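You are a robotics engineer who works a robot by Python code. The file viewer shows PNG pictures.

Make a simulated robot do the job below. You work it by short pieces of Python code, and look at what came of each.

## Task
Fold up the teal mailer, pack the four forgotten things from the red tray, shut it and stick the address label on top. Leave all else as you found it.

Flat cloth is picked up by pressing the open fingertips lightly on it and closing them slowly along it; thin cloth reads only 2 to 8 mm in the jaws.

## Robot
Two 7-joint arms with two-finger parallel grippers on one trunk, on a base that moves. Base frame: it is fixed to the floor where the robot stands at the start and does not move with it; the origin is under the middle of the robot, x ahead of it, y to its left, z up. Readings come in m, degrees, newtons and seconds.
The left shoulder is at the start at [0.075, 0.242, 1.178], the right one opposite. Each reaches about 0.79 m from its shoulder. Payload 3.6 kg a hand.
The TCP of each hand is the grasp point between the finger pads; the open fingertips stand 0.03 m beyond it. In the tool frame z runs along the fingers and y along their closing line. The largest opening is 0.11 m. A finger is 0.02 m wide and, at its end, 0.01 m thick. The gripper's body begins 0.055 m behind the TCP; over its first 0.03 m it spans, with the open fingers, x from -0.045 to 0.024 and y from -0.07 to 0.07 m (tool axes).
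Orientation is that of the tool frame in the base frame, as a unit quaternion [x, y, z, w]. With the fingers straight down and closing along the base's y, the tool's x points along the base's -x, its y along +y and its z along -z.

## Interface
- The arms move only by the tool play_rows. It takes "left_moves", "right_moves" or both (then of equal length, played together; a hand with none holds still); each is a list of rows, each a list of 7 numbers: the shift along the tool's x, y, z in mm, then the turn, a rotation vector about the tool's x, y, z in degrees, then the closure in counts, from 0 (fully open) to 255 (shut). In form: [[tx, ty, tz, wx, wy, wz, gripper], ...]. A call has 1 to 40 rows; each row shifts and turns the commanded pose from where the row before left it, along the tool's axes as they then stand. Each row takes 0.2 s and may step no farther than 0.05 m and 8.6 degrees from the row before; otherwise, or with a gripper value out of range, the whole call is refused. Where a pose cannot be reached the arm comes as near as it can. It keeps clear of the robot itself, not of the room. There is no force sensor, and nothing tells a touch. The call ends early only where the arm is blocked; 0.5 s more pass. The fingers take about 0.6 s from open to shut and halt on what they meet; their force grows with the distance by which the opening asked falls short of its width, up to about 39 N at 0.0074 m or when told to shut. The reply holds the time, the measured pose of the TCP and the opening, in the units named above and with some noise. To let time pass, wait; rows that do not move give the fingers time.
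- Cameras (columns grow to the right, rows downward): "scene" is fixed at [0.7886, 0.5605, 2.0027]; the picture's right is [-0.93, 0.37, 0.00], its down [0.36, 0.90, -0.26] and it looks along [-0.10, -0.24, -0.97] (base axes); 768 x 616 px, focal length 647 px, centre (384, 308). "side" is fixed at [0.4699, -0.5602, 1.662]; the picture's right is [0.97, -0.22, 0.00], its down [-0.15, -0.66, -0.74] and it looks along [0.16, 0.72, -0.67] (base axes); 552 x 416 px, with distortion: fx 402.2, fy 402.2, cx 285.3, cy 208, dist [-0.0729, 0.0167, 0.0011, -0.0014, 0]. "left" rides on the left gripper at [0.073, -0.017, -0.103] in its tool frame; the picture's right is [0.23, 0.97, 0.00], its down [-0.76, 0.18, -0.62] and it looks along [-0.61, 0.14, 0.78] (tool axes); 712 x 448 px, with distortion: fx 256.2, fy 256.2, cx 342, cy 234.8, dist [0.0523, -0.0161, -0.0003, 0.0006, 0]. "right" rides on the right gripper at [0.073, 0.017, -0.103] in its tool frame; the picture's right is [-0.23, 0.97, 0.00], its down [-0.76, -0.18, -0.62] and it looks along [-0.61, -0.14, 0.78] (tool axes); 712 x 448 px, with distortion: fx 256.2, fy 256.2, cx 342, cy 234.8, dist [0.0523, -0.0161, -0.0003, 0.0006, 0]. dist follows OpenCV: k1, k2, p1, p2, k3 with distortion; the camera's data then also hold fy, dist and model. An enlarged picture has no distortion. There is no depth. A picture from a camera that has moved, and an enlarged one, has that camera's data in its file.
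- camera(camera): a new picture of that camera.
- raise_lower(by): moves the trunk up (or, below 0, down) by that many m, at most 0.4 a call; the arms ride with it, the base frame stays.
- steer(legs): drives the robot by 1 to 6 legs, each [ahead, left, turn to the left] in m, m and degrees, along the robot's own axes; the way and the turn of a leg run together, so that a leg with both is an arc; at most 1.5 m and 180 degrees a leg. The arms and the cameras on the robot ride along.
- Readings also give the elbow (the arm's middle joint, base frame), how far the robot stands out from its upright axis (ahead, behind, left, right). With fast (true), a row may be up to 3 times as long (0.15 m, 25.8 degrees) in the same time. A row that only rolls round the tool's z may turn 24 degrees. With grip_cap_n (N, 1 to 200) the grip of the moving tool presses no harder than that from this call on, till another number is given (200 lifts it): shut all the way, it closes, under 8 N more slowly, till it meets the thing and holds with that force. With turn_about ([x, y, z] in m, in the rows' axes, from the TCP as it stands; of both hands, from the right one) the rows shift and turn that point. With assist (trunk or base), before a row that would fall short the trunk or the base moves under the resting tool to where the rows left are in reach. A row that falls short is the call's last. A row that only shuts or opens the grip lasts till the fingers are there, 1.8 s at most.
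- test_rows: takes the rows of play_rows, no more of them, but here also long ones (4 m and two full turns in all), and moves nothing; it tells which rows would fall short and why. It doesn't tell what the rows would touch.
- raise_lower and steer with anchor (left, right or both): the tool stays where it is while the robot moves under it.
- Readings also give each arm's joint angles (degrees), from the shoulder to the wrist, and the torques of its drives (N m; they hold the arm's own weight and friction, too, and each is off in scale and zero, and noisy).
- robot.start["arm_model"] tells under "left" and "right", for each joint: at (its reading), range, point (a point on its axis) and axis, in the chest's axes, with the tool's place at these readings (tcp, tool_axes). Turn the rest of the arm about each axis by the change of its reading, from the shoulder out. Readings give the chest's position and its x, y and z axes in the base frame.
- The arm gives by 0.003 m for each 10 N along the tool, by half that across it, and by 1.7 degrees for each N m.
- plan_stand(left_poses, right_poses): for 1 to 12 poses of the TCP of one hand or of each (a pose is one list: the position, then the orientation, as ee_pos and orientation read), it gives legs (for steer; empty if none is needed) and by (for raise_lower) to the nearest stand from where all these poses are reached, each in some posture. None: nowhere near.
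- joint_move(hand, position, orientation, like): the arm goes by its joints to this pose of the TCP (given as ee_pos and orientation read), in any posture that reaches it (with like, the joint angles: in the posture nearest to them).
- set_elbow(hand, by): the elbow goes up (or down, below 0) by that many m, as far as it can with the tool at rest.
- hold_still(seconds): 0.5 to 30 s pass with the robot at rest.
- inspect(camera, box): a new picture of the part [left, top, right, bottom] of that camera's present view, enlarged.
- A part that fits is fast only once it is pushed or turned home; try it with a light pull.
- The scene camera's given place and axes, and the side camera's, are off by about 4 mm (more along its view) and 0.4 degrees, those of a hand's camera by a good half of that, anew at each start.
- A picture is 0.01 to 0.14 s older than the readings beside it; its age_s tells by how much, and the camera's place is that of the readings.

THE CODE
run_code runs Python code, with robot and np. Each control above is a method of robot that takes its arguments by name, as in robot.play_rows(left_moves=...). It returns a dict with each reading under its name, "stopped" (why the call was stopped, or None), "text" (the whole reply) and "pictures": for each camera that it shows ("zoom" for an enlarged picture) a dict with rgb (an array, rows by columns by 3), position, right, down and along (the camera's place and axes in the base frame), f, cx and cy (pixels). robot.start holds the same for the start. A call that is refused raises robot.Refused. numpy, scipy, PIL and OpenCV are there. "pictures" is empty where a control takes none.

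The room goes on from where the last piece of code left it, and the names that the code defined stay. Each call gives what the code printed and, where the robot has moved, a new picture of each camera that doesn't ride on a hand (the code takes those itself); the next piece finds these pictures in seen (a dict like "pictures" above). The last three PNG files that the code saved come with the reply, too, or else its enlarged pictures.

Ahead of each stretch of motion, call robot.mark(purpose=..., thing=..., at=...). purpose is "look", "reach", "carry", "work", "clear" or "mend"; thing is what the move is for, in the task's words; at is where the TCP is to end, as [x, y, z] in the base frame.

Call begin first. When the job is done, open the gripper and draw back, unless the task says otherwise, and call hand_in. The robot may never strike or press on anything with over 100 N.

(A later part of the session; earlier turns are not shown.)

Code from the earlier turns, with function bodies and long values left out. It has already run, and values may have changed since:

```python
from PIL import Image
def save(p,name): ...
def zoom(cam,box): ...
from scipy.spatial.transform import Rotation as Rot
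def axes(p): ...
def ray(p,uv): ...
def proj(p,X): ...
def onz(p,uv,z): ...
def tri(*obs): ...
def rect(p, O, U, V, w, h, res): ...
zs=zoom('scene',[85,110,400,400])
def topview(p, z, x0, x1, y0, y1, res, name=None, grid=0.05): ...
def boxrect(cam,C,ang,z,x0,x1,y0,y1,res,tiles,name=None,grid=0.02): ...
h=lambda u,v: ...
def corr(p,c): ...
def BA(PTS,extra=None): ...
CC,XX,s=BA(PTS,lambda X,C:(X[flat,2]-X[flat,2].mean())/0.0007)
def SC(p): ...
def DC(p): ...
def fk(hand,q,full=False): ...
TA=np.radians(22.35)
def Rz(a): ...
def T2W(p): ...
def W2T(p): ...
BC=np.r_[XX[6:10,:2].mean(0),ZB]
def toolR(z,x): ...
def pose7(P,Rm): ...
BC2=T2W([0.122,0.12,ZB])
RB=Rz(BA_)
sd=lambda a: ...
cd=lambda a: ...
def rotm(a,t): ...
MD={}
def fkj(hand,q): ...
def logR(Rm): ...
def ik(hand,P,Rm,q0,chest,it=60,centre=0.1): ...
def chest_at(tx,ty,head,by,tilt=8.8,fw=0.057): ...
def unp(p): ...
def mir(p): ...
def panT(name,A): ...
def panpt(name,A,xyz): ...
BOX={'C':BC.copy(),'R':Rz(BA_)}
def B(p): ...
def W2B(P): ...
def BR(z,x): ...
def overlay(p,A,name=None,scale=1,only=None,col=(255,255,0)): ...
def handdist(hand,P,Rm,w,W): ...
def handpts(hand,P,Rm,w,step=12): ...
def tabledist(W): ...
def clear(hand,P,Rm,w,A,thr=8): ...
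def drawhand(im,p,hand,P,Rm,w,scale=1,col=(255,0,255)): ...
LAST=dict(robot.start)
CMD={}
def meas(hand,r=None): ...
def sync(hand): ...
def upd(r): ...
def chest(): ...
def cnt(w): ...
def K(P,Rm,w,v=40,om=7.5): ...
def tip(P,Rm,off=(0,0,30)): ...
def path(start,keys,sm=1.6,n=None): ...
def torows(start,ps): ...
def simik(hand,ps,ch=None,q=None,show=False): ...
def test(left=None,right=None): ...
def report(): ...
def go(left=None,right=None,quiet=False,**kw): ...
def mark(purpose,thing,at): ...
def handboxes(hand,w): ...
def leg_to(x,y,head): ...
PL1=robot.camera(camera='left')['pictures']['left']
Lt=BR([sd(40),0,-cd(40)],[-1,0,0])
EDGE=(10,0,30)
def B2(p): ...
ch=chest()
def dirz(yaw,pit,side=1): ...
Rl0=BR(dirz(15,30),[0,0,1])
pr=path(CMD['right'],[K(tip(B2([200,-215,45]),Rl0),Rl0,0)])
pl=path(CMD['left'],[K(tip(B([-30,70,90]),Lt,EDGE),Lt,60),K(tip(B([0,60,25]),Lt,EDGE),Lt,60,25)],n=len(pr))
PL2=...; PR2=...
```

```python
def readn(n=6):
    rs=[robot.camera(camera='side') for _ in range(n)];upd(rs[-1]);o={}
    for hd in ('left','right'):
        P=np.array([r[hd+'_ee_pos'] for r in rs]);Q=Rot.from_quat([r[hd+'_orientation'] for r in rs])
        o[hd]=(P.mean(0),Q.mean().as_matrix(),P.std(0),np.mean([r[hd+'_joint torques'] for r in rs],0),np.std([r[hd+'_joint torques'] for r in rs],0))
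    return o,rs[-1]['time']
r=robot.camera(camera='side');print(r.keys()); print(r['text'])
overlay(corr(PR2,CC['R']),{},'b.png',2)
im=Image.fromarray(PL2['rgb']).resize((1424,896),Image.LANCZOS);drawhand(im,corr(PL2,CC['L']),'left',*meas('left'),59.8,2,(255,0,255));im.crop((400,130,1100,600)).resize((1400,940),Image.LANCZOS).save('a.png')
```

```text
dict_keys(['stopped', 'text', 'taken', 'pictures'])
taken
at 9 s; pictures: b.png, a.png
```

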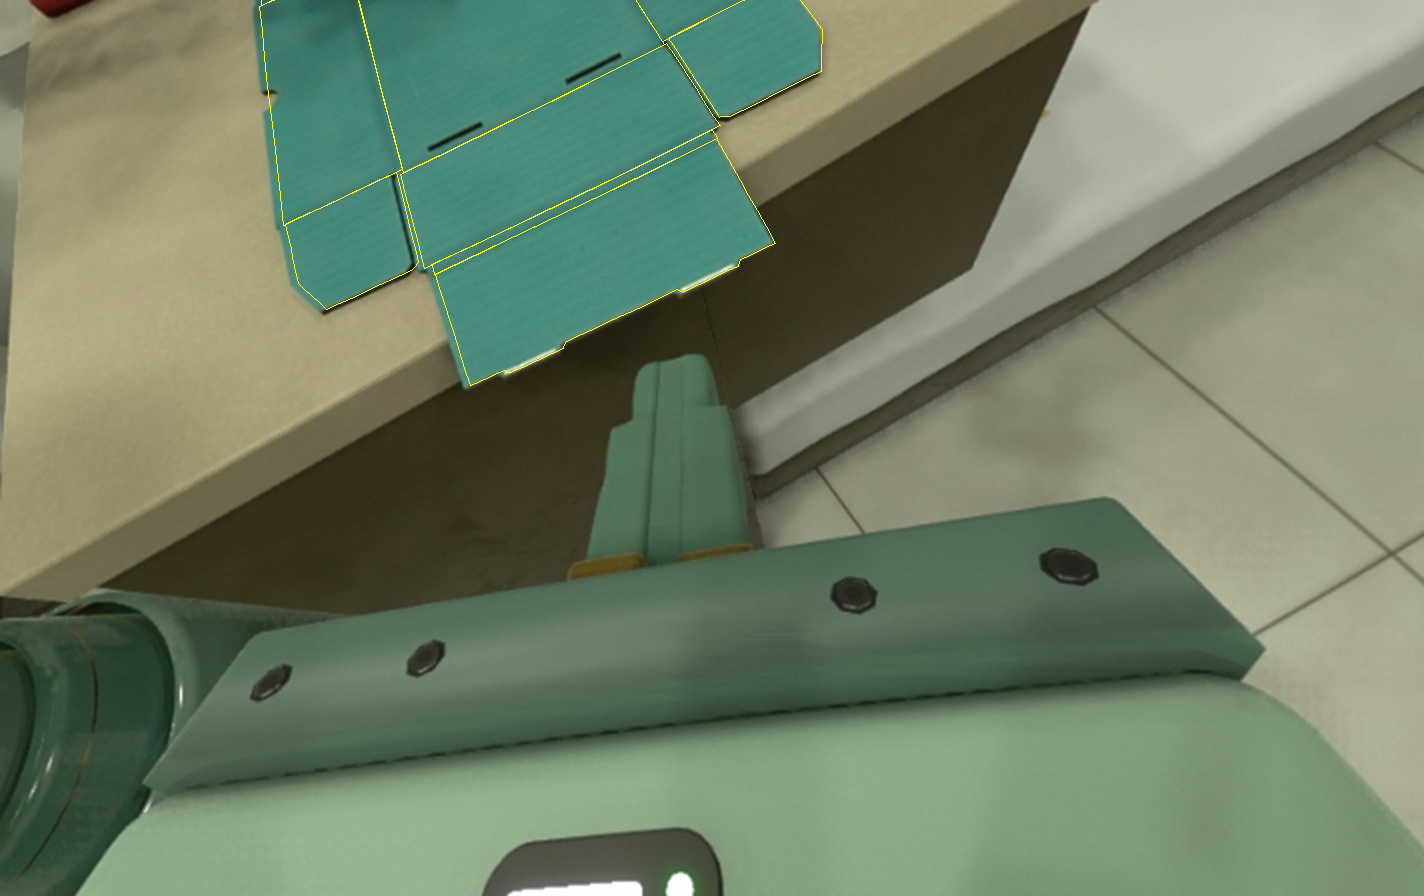

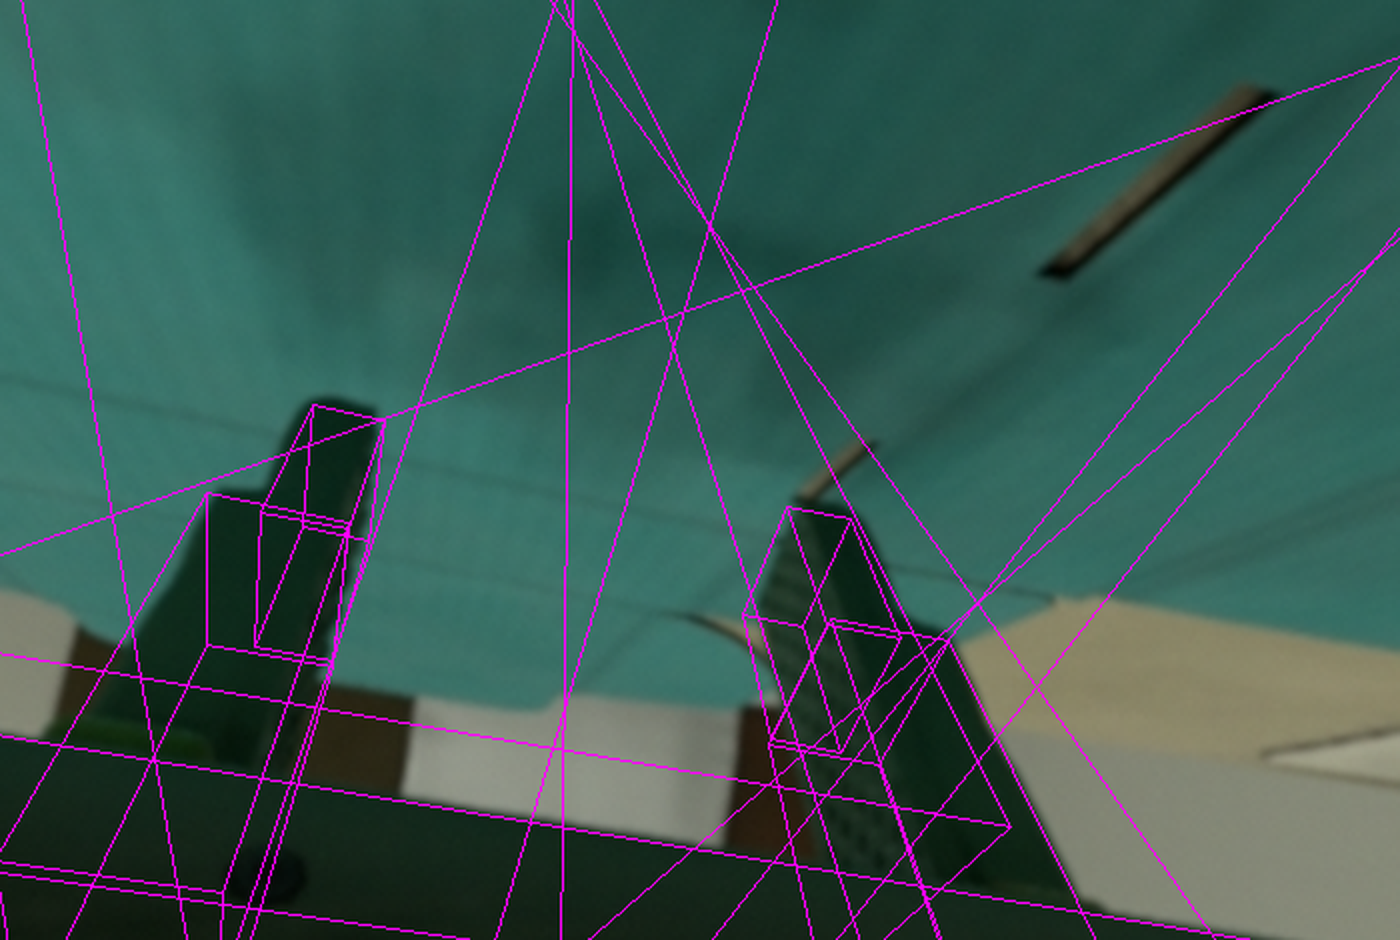

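```python
for hd in ('left','right'):sync(hd)
tq0=np.array(LAST['left_joint torques'])
pl=path(CMD['left'],[K(tip(B([0,60,4]),Lt,EDGE),Lt,60,14),K(tip(B([0,60,-3]),Lt,EDGE),Lt,60,4)])
mark('reach','teal mailer',pl[-1][0])
r=go(pl)
def force(hand,tq0):
    q=np.array(LAST[hand+'_joint angles']);J=fkj(hand,q)[2];ca=chest()[1]
    dt=np.array(LAST[hand+'_joint torques'])-tq0
    return (ca@np.linalg.lstsq(J[:3].T,-dt,rcond=None)[0])@BOX['R']
print(tq0,LAST['left_joint torques'],force('left',tq0))
P,Rm=meas('left');print('edge',W2B(P+Rm@np.array(EDGE)/1000),LAST['chest position'])
```

```text
t 10.4 rows 5
left B [-12.6  60.7  31.4] err mm [-1.   0.7  5. ] deg [-0.  -0.6  0. ] w 59.8 q [55, 30, -37, 87, 51, -84, 53]
right B [   2.5 -362.    58.5] err mm [-0.1  0.1 -0.3] deg [-0.  -0.1  0.1] w 0.1 q [76, 36, -66, 59, 142, -65, 123]
[15.91  2.47  4.89  4.89 -0.26  0.34  0.06] [9.08, 1.8, 1.69, 2.99, 0.6, -0.21, 0.02] [5.5284 1.346  8.7412]
edge [-0.6332 60.6487  2.1209] [0.3074, -0.3206, 1.1113]
at 10 s; pictures: scene, side
```

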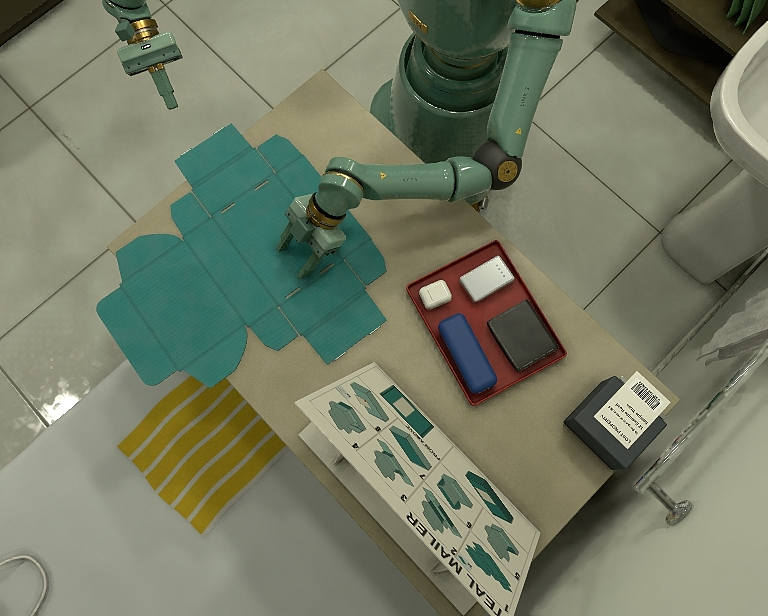

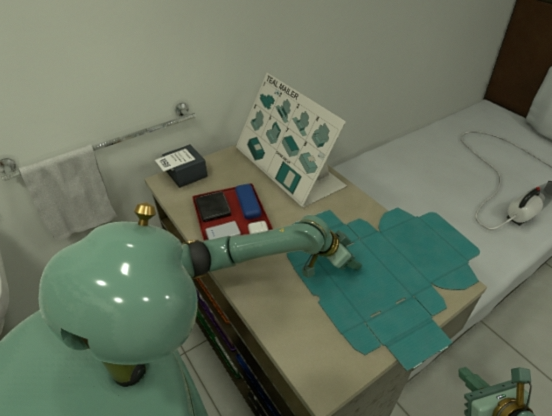

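```python
ZB=0.803;ZT=0.801;TO=np.array([0.607,-0.2778,0]);BOX['C'][2]=ZB;BC[2]=ZB
BC2=T2W([0.118,0.112,ZB]);dW=BC2-BC;print(dW@RB)
P0=tip(B([0,60,-3]),Lt,EDGE)
d1=Rz(TA)@np.array([-0.03,-0.035,0])
pl=path(CMD['left'],[K(P0,Lt,60,5),K(P0+d1,Lt,60,18)])
mark('carry','teal mailer',P0+dW)
r=go(pl)
BOX['C']=BC+d1
z=SC(zoom('scene',[85,60,400,400]));overlay(z,{},'a.png',2)
```

```text
[-0.1934 -0.1318  0.    ]
t 11.8 rows 5
left B [-38.3  22.6  29.2] err mm [-1.   0.9  2.8] deg [ 0.  -0.6  0.2] w 59.8 q [52, 28, -38, 95, 49, -90, 61]
right B [   2.7 -362.1   56.6] err mm [ 0.1  0.1 -0.2] deg [-0.1 -0.  -0. ] w 0.1 q [76, 36, -66, 59, 142, -65, 123]
at 12 s; pictures: scene, side, a.png
```

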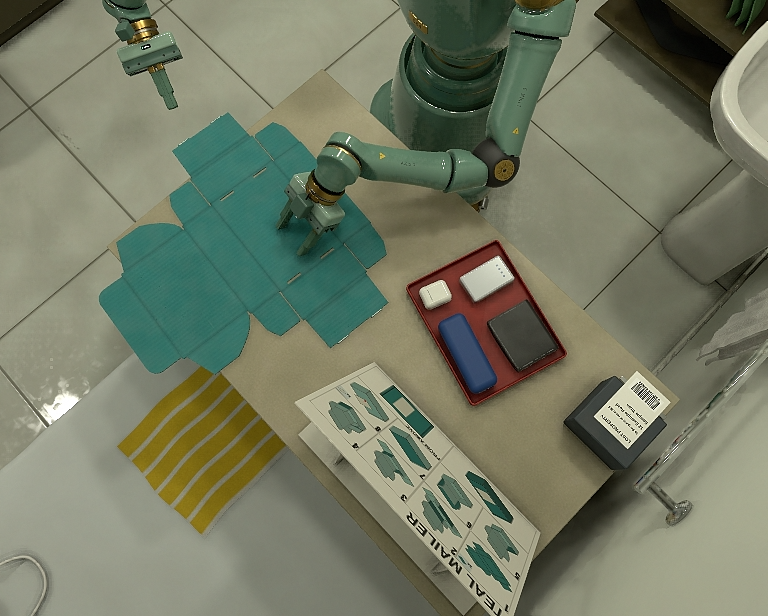

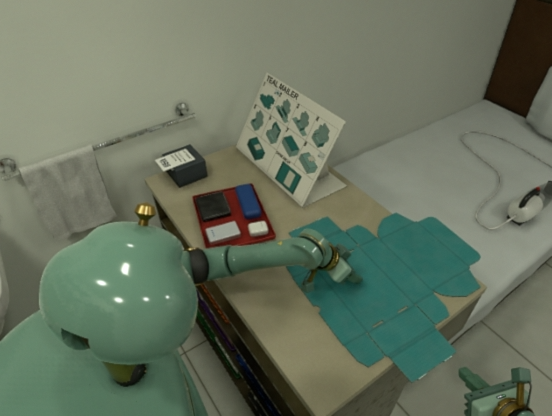

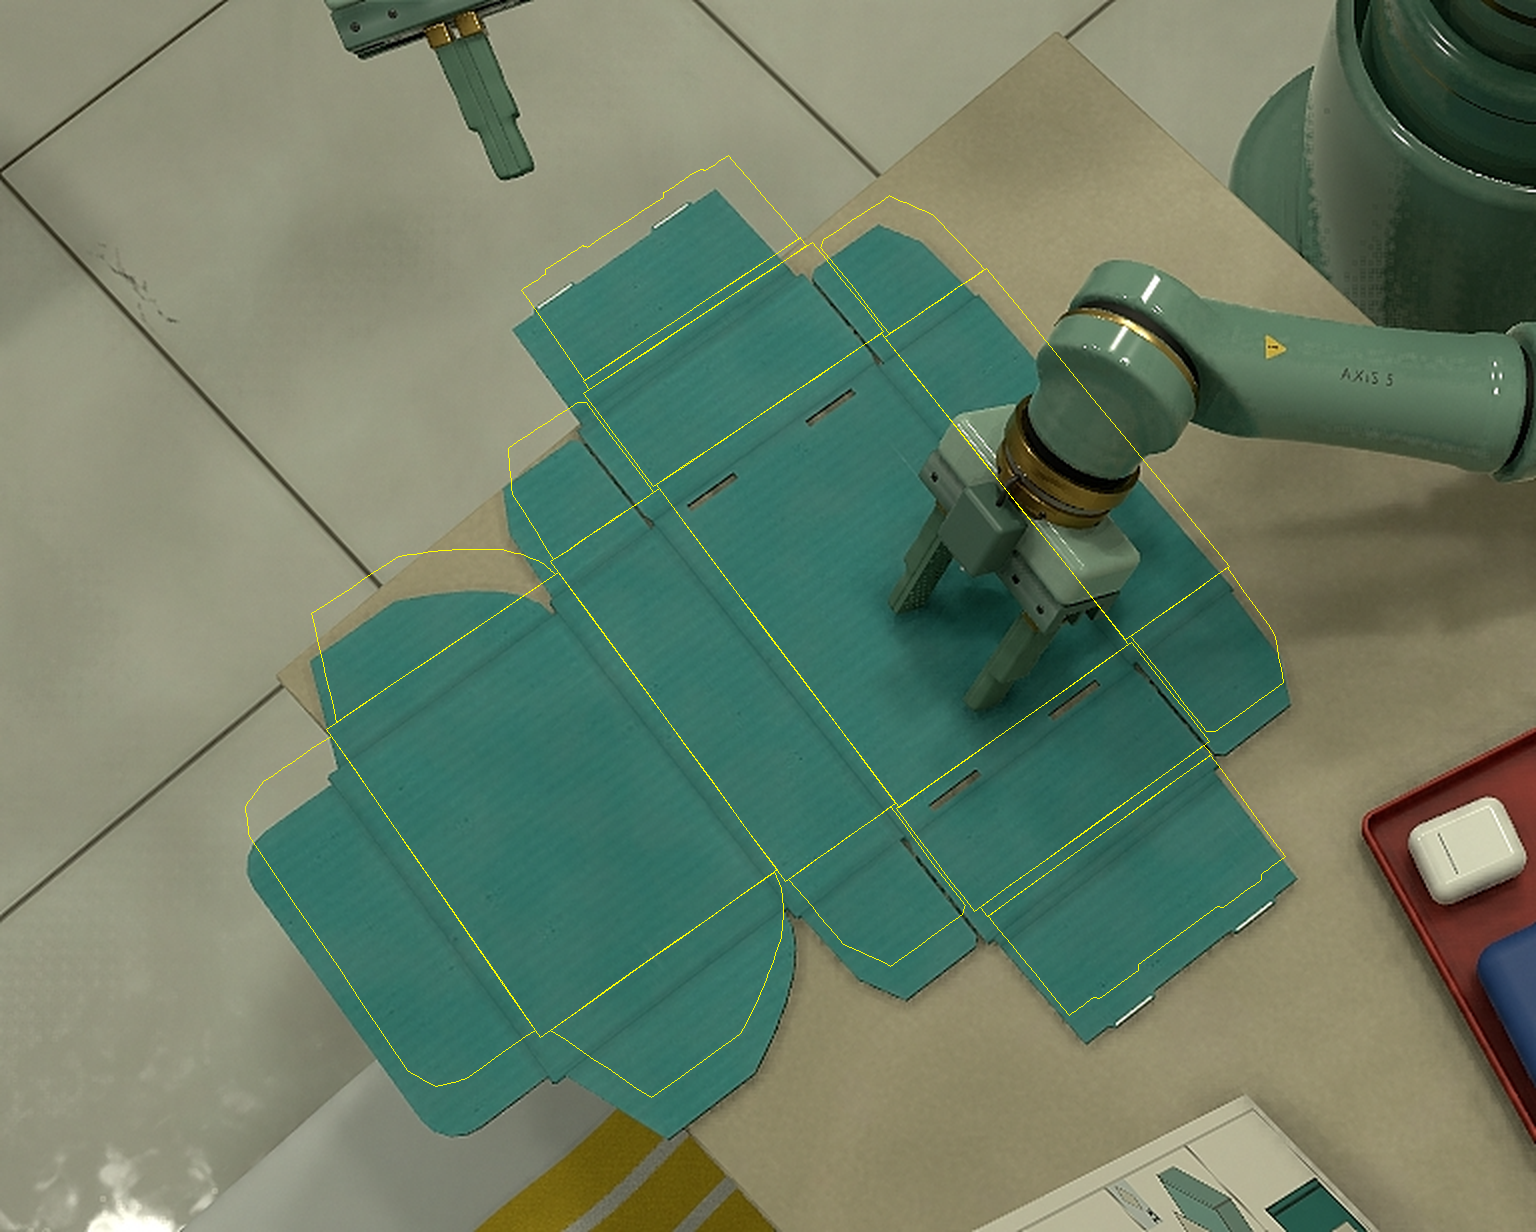

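```python
SL=np.array([(-41,-112),(41,-112),(-41,112),(41,112)],float)
def fitbox(p,uvs,pts=SL,scale=1,z=None):
    W=np.array([onz(p,((u+.5)/scale-.5,(v+.5)/scale-.5),z or ZB) for u,v in uvs])[:,:2];Q=np.array(pts,float)/1000
    a,b=Q-Q.mean(0),W-W.mean(0);th=np.arctan2((a[:,0]*b[:,1]-a[:,1]*b[:,0]).sum(),(a*b).sum())
    Rm=Rz(th);C=np.r_[W.mean(0)-Rm[:2,:2]@Q.mean(0),ZB];BOX['C']=C;BOX['R']=Rm
    print('box T',W2T(C),'ang',round(np.degrees(th),2),'res',np.round((W-(C[:2]+Q@Rm[:2,:2].T))*1000,1).tolist())
def teal(rgb):
    f=rgb.astype(np.float32);return (f[...,1]-f[...,0])/(f.sum(2)+20)
TEMPL=None
def flatimg(p,C,Rm):
    O=C+Rm@np.array([0.38,0.29,0]);return teal(rect(p,O,-Rm[:,1],-Rm[:,0],580,550,0.001))
C_ini=np.mean([onz(SC(zs),a,ZB) for a in [(424,158),(353,207),(562,336),(490,388)]],0)
fitbox(z,[(831,407),(712,491),(1074,699),(954,789)],scale=2);print((BOX['C']-C_ini)@RB*1000,d1@RB*1000)
C1=BOX['C'].copy()
dn=np.array([0,0,-0.003]);dd=BC2-C1;d2=dd/np.linalg.norm(dd)*0.05
Pc=CMD['left'][0]
pl=path(CMD['left'],[K(Pc+dn,Lt,60,3),K(Pc+dn+d2,Lt,60,10)])
r=go(pl)
BOX['C']=C1+d2
z=SC(zoom('scene',[85,60,400,400]));overlay(z,{},'a.png',2)
```

```text
box T [0.3069 0.1989 0.803 ] ang 17.28 res [[0.1, 0.6], [-0.2, -0.0], [0.4, -0.1], [-0.3, -0.5]]
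[-16.2126 -23.9145   0.    ] [-25.7221 -38.2541   0.    ]
t 13.7 rows 8
left B [-63.1  22.7  29.3] err mm [0.4 1.7 5.9] deg [ 0.  -1.   0.3] w 59.7 q [47, 28, -38, 106, 48, -97, 69]
right B [   8.9 -339.    56.6] err mm [-0.1  0.  -0.2] deg [-0.1 -0.  -0. ] w 0.1 q [76, 36, -66, 59, 142, -65, 123]
at 14 s; pictures: scene, side, a.png
```

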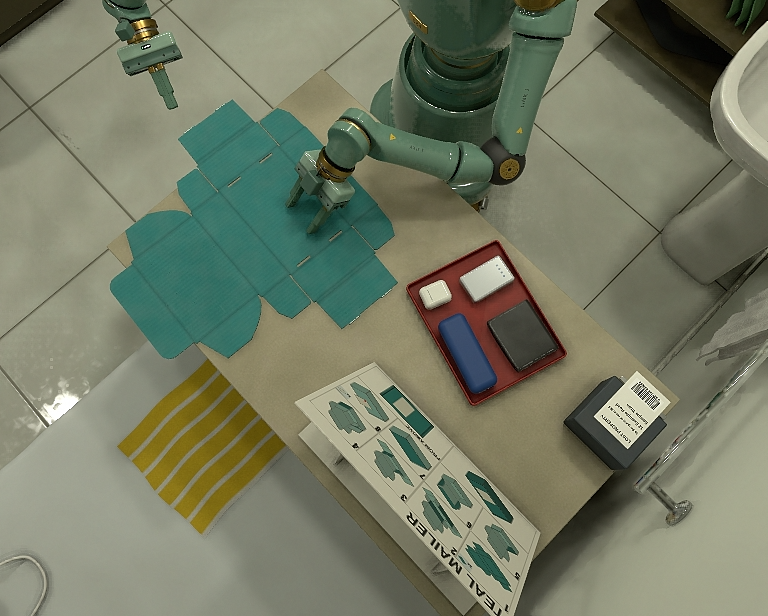

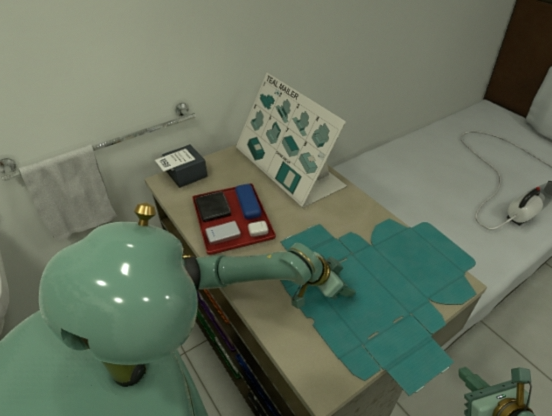

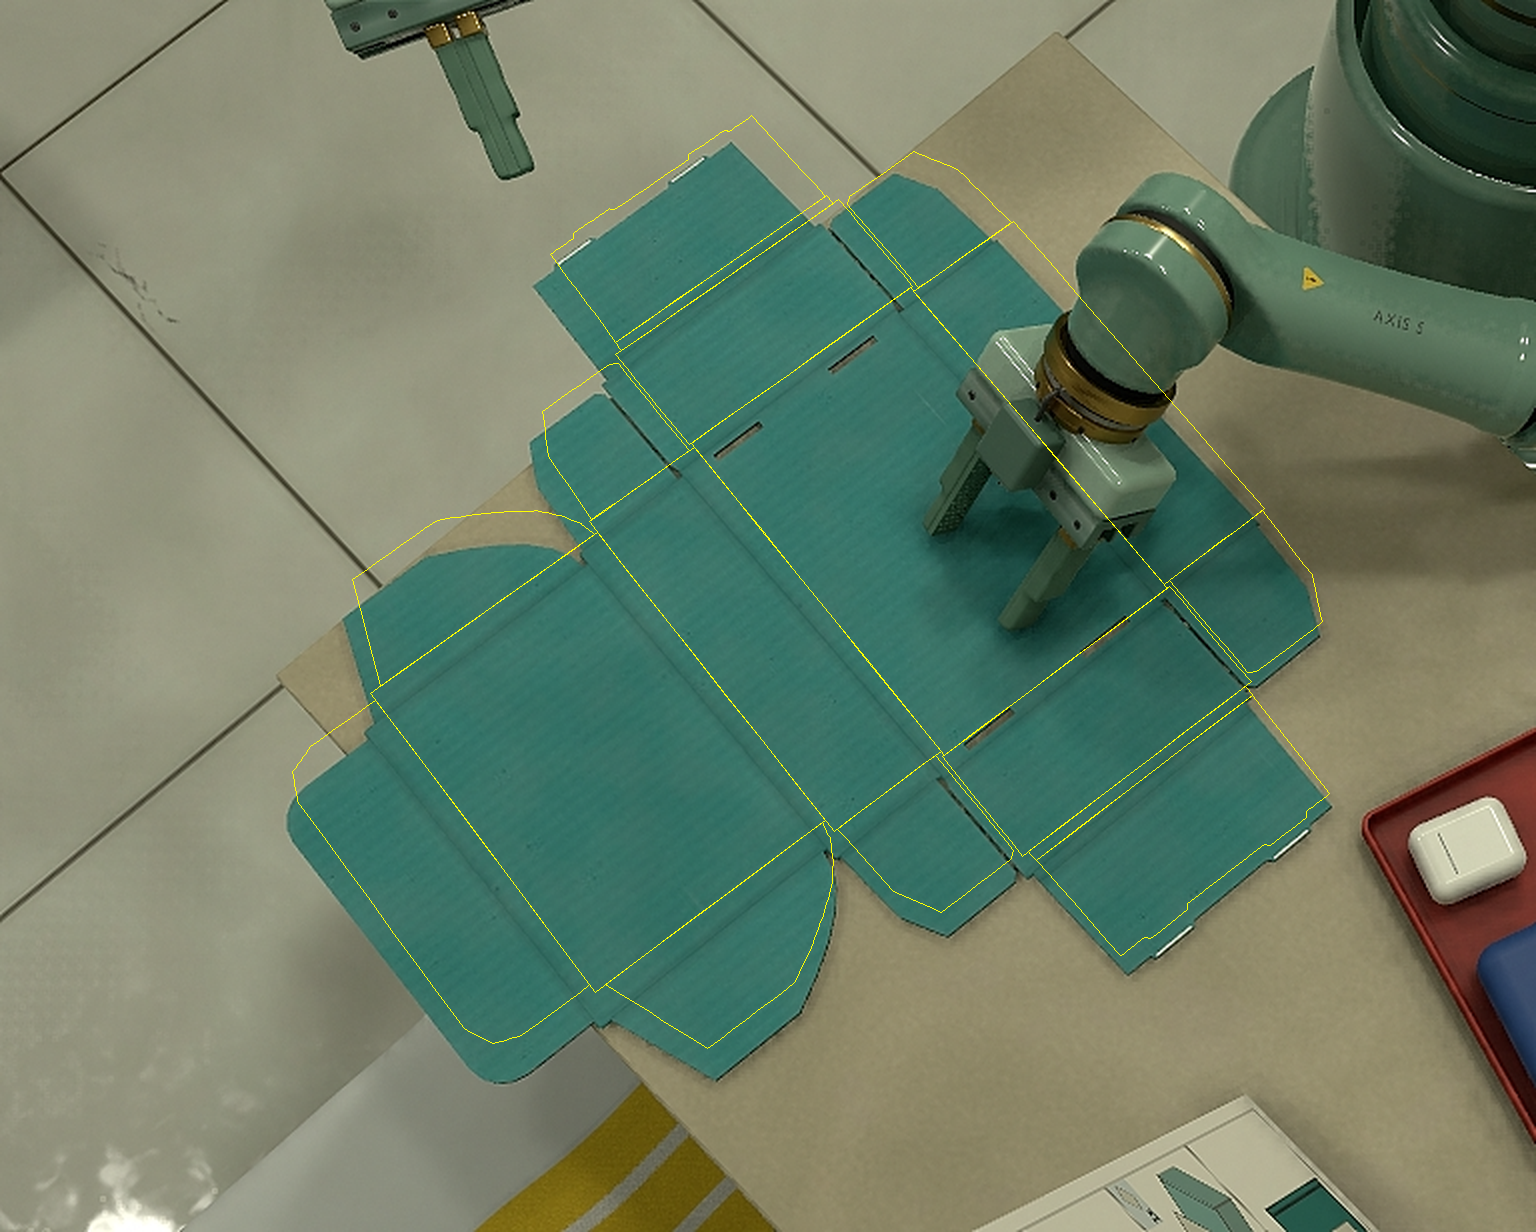

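```python
fitbox(z,[(853,354),(738,440),(1107,636),(989,728)],scale=2)
Rp=BR(dirz(0,12),[-1,0,0])
sync('right')
pr=path(CMD['right'],[K(tip(B([0,-300,6]),Rp),Rp,36,30)])
test(right=pr)
for i,p in enumerate(pr):
    c=clear('right',*p,{},20)
    if c:print(i,c)
Pg=tip(B([0,-238,-3]),Rp);print(clear('right',Pg,Rp,36,{},20))
Rp2=RB@BOX['R'].T@Rp;Pg2=tip(B2([0,-238,-3]),Rp2)
print(simik('right',pr+path(pr[-1],[K(Pg,Rp,36),K(Pg2,Rp2,0)])))
mark('reach','teal mailer side flap',Pg)
r=go(right=pr)
PR3=robot.camera(camera='right')['pictures']['right'];overlay(corr(PR3,CC['R']),{},'a.png',2)
```

```text
box T [0.273  0.1849 0.803 ] ang 18.98 res [[0.4, 0.1], [-0.1, -0.4], [-0.3, 0.5], [0.0, -0.3]]
right 15 rows: right hand would fall short: row 14 (row 14: the arm is stretched; short by 0.004 m and 6.0 degrees; the last pose is in reach with the trunk moved by -0.1 m; with assist the robot looks for a place from which the rows are in reach) | own (array([  77.,   12.,   20.,    3.,  100., -120.,   15.]), array([ 7.9,  0.8,  1. , 14.1]))
['iR/f+ 15']
(array([  23.,   17.,    8.,   88.,  136., -121.,   51.]), array([ 7.9,  0.8,  1. , 26.9]))
t 17.1 rows 15
left B [-29.9  40.3  29.2] err mm [-0.   1.5  5.8] deg [-0.1 -0.9  0.3] w 59.7 q [47, 28, -38, 106, 48, -98, 69]
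right B [   0.  -329.4   18.8] err mm [ 0.  -0.1  6.6] deg [ 0.4  8.  -4.2] w 35.0 q [76, 13, -20, 4, 139, -116, 23]
at 17 s; pictures: scene, side, a.png
```

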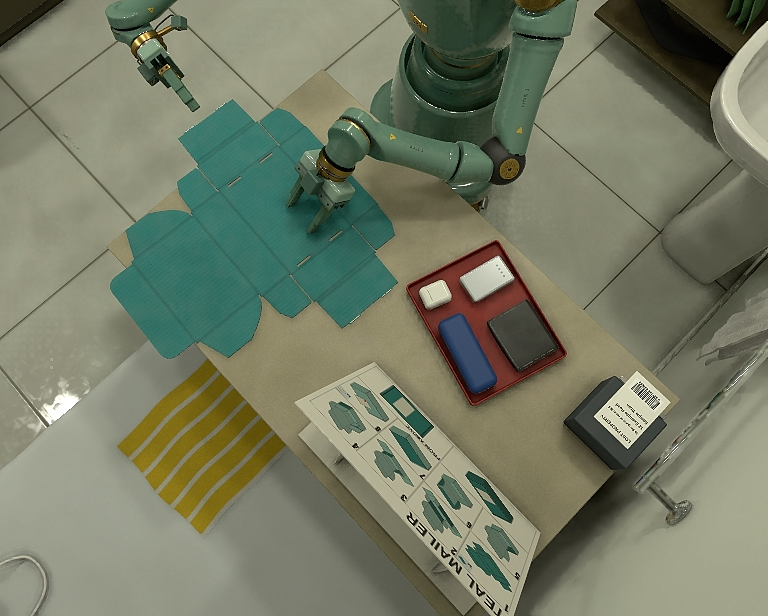

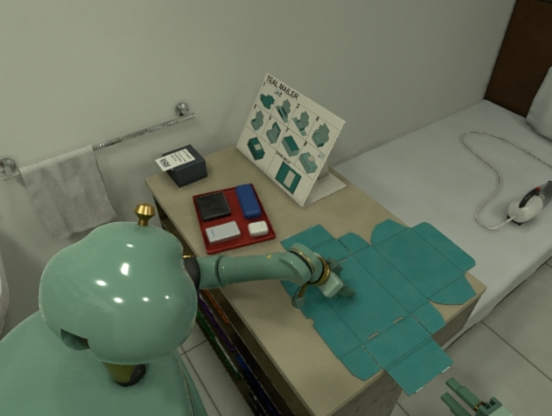

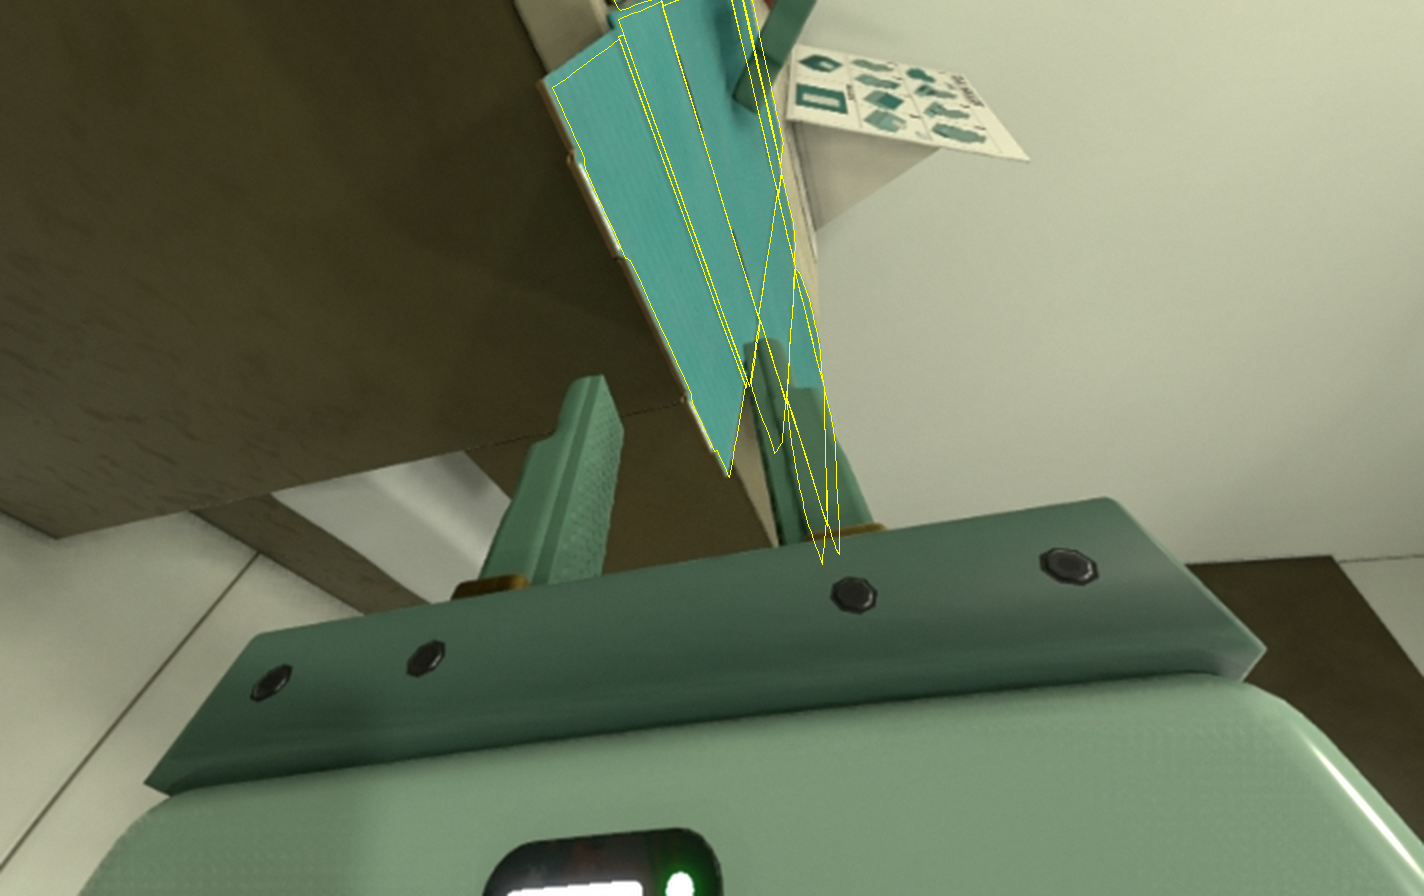

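```python
print(r['text'][:400])
def ok(left=None,right=None):
    good=True
    for hd,ps in (('left',left),('right',right)):
        if ps:
            t=robot.test_rows(**{hd+'_moves':torows(CMD[hd],ps[:40])})['text'];s=simik(hd,ps);print(hd,len(ps),'rows:',t,'| own',s)
            good&=t.startswith('every row') and (len(ps)<=40 or s[1][0]<1)
    return good
Rp=BR(dirz(22,10),[-1,0,0])
pr=path(CMD['right'],[K(tip(B([-30,-280,4]),Rp),Rp,36,25)])
if ok(right=pr): r=go(right=pr)
```

```text
time: 17.1
left_ee_pos: [0.7478, 0.0254, 0.8322]
left_orientation: [-0.13, 0.928, 0.048, 0.346]
left_gripper_width: 0.0597
left_joint angles: [46.7, 27.7, -38.2, 105.6, 47.8, -97.6, 68.7]
left_joint torques: [6.25, 1.03, 0.66, 2.77, 1.14, -0.21, 0.06]
left_elbow: [0.3723, 0.0965, 0.8848]
right_ee_pos: [0.8964, -0.3145, 0.8218]
right_orientation: [-0.056, 0.774, 0.616, -0.134]
right_gripper_width: 
right 5 rows: every row is in reach | own (array([ 36.,  14.,  -1.,  74., 115., -87.,  32.]), array([ 0. ,  0. , 12.3, 30.2]))
t 18.6 rows 5
left B [-30.   40.3  29.2] err mm [-0.1  1.5  5.8] deg [-0.1 -0.9  0.3] w 59.7 q [47, 28, -38, 106, 48, -98, 69]
right B [ -39.8 -304.2   20.8] err mm [ 1.3  3.2 11.6] deg [ 0.5  8.  -4.4] w 36.0 q [35, 23, -14, 81, 116, -71, 41]
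at 19 s; pictures: scene, side
```

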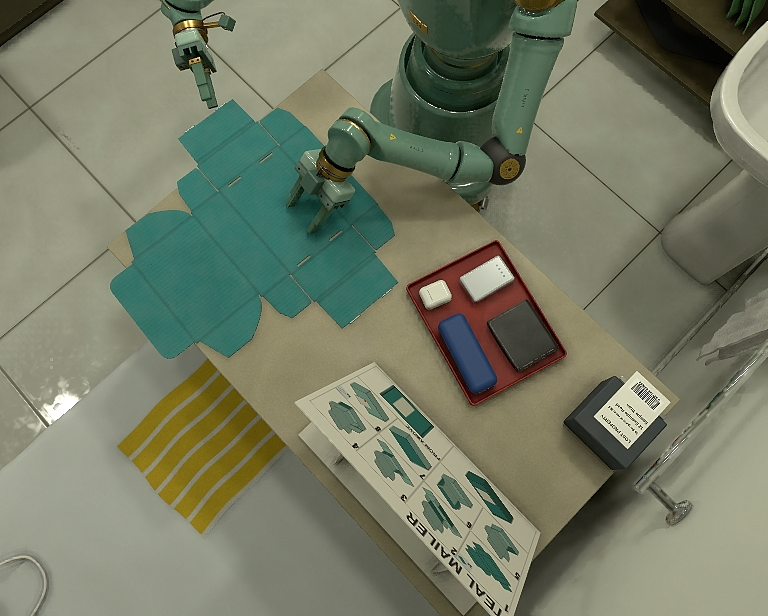

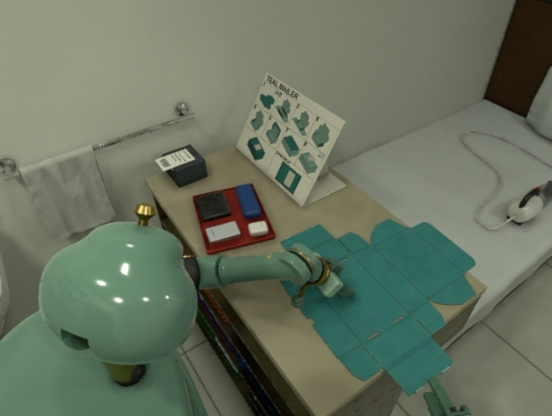

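```python
sync('right')
def Rx(a): return rotm([1,0,0],np.radians(a))
def Ry(a): return rotm([0,1,0],np.radians(a))
def Rzd(a): return rotm([0,0,1],np.radians(a))
Rp=BOX['R']@Rx(-6)@toolR(dirz(25,0),[-1,0,0])
Pg=tip(B([-8,-236,2.5]),Rp)
pr=path(CMD['right'],[K(tip(B([-20,-262,6]),Rp),Rp,34,20),K(Pg,Rp,24,20)])
for i,p in enumerate(pr): print(i,clear('right',*p,{},10))
if ok(right=pr):
    mark('reach','teal mailer side flap',Pg)
    r=go(right=pr,quiet=True)
    r=go(right=[(Pg,Rp,0.)],grip_cap_n=200)
    z=SC(zoom('scene',[85,0,400,340]));overlay(z,{},'a.png',2)
```

```text
0 ['iR/f- 7']
1 ['iR/f- 8']
2 ['iR/f- 8']
3 ['iR/r- 7']
4 ['iR/r- 6']
right 5 rows: every row is in reach | own (array([ 37.,  11.,  -7.,  70., 115., -74.,  25.]), array([ 0. ,  0. , 33.5,  7. ]))
t 20.8 rows 1
left B [-31.1  38.4  28.6] err mm [-1.2 -0.5  5.2] deg [-0.1 -0.9  0.2] w 59.7 q [47, 28, -38, 106, 48, -98, 69]
right B [ -19.9 -262.5    5. ] err mm [ 0.8  0.5 -0.3] deg [-0.1 -0.2  0.2] w 2.4 q [38, 13, -11, 70, 119, -71, 23]
at 21 s; pictures: scene, side, a.png
```

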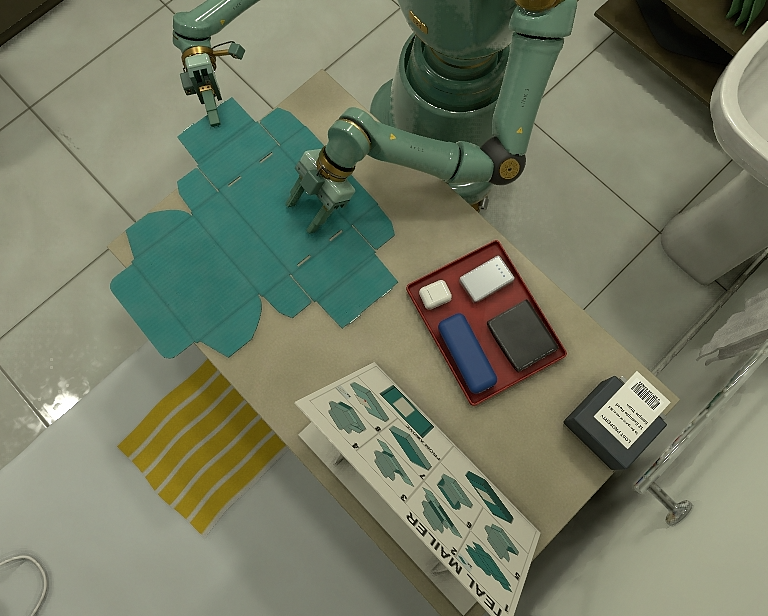

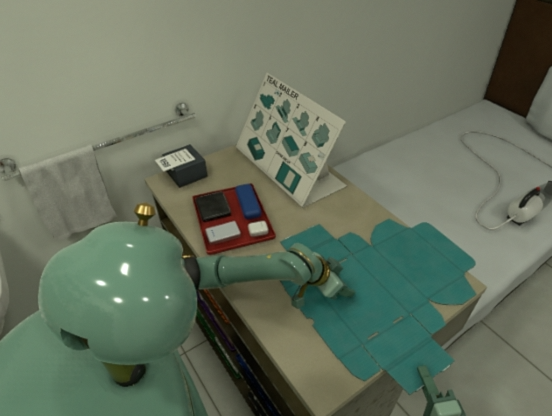

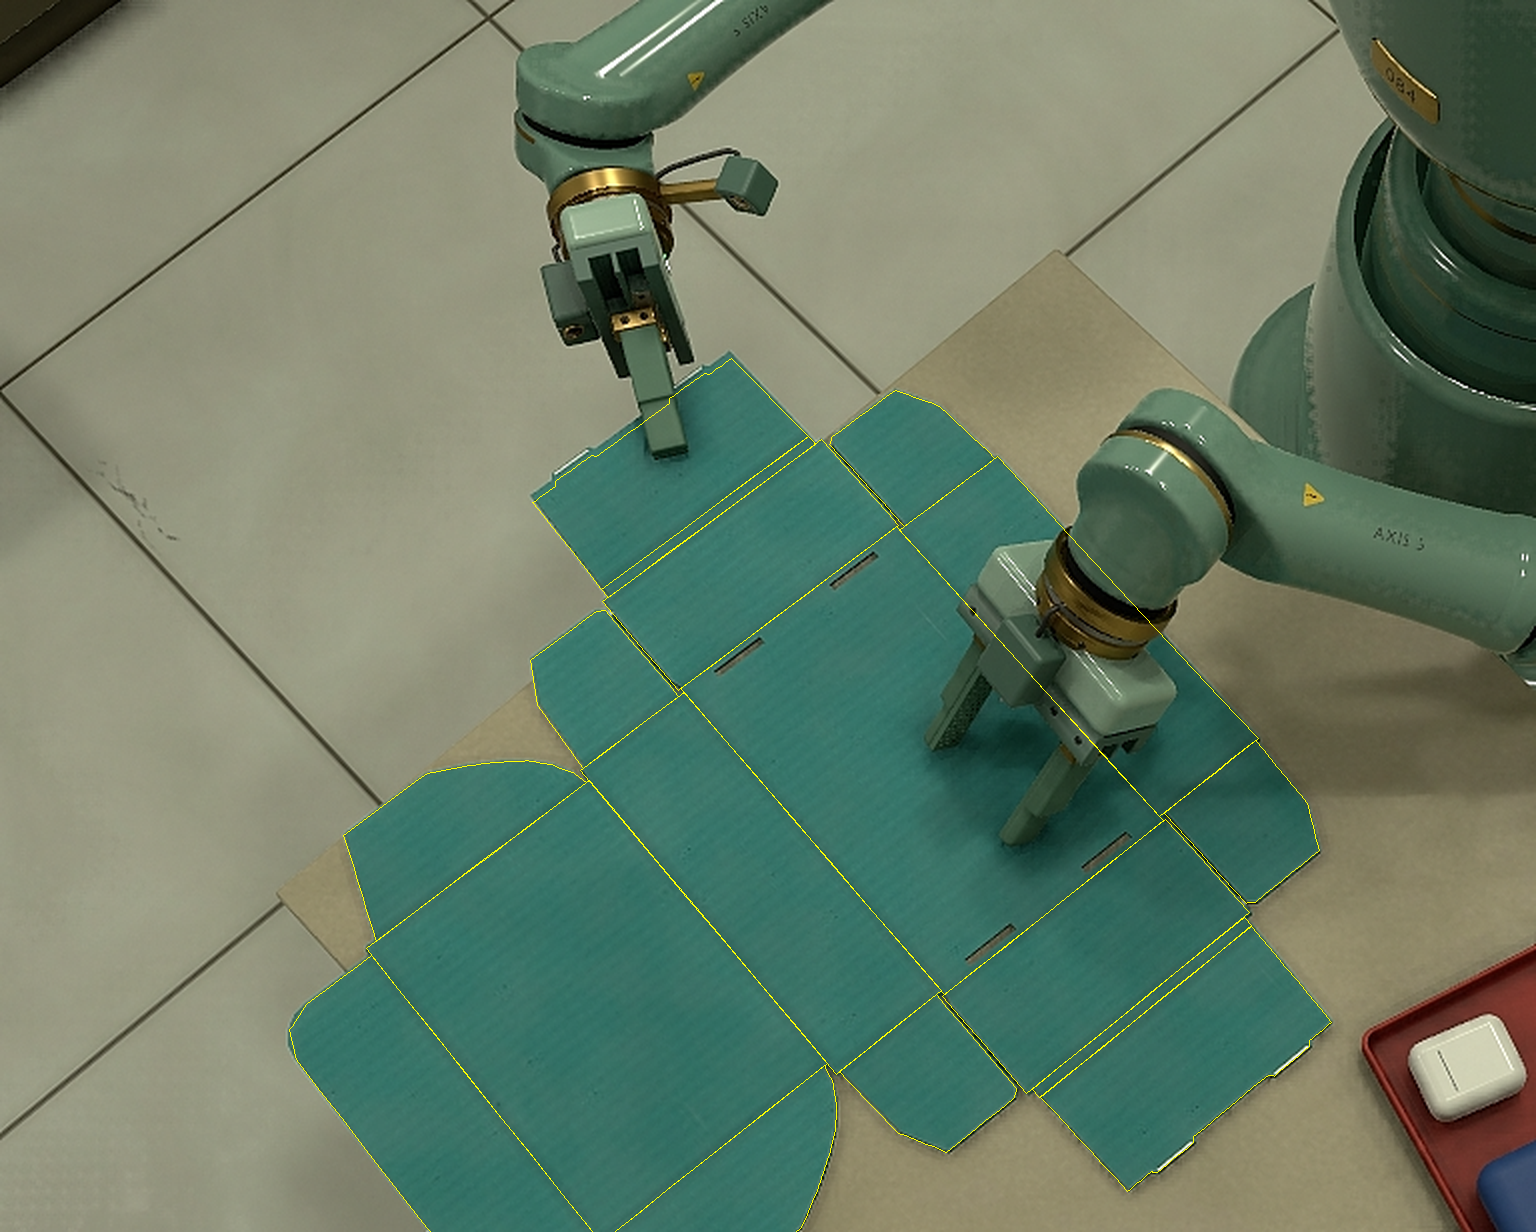

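```python
dR=RB@BOX['R'].T;Pg2=BC2+dR@(Pg-BOX['C']);Rp2=dR@Rp
Pl,Rl_,_=CMD['left'];up=np.array([0,0,1.])
a=path(CMD['left'],[K(Pl+0.02*up,Lt,60,12)],sm=1)
pr=[CMD['right']]*2+path(CMD['right'],[K(Pg2,Rp2,0,20)],sm=2.5)
pl=path(CMD['left'],[K(Pl+0.022*up,Lt,60,10),K(tip(B2([0,60,12]),Lt,EDGE),Lt,60,20)],n=len(pr)-1,sm=1.2)
pl+=path(pl[-1],[K(tip(B2([0,60,-3.5]),Lt,EDGE),Lt,60,6)],sm=1)
if ok(pl,pr):
    mark('carry','teal mailer',Pg2)
    r=go(pl,pr)
    BOX['C']=BC2.copy();BOX['R']=RB.copy()
    z=SC(zoom('scene',[130,0,470,340]));overlay(z,{},'a.png',2)
```

```text
left 17 rows: every row is in reach | own (array([  39.,   28.,  -50.,  129.,   48., -119.,   95.]), array([ 0. ,  0. , 13.8,  3.1]))
right 14 rows: every row is in reach | own (array([  3.,  19.,   7., 106., 122., -76.,  31.]), array([ 0. ,  0. , 34.9,  4.7]))
t 24.4 rows 17
left B [-160.5  -20.1   30. ] err mm [-1.9  1.2  4.1] deg [ 0.  -0.5  0.1] w 59.7 q [34, 24, -44, 130, 45, -121, 89]
right B [-186.5 -345.2    4.4] err mm [-0.2 -1.9 -0.9] deg [ 0.1 -0.   0.6] w 2.4 q [3, 26, 2, 106, 125, -68, 26]
at 24 s; pictures: scene, side, a.png
```

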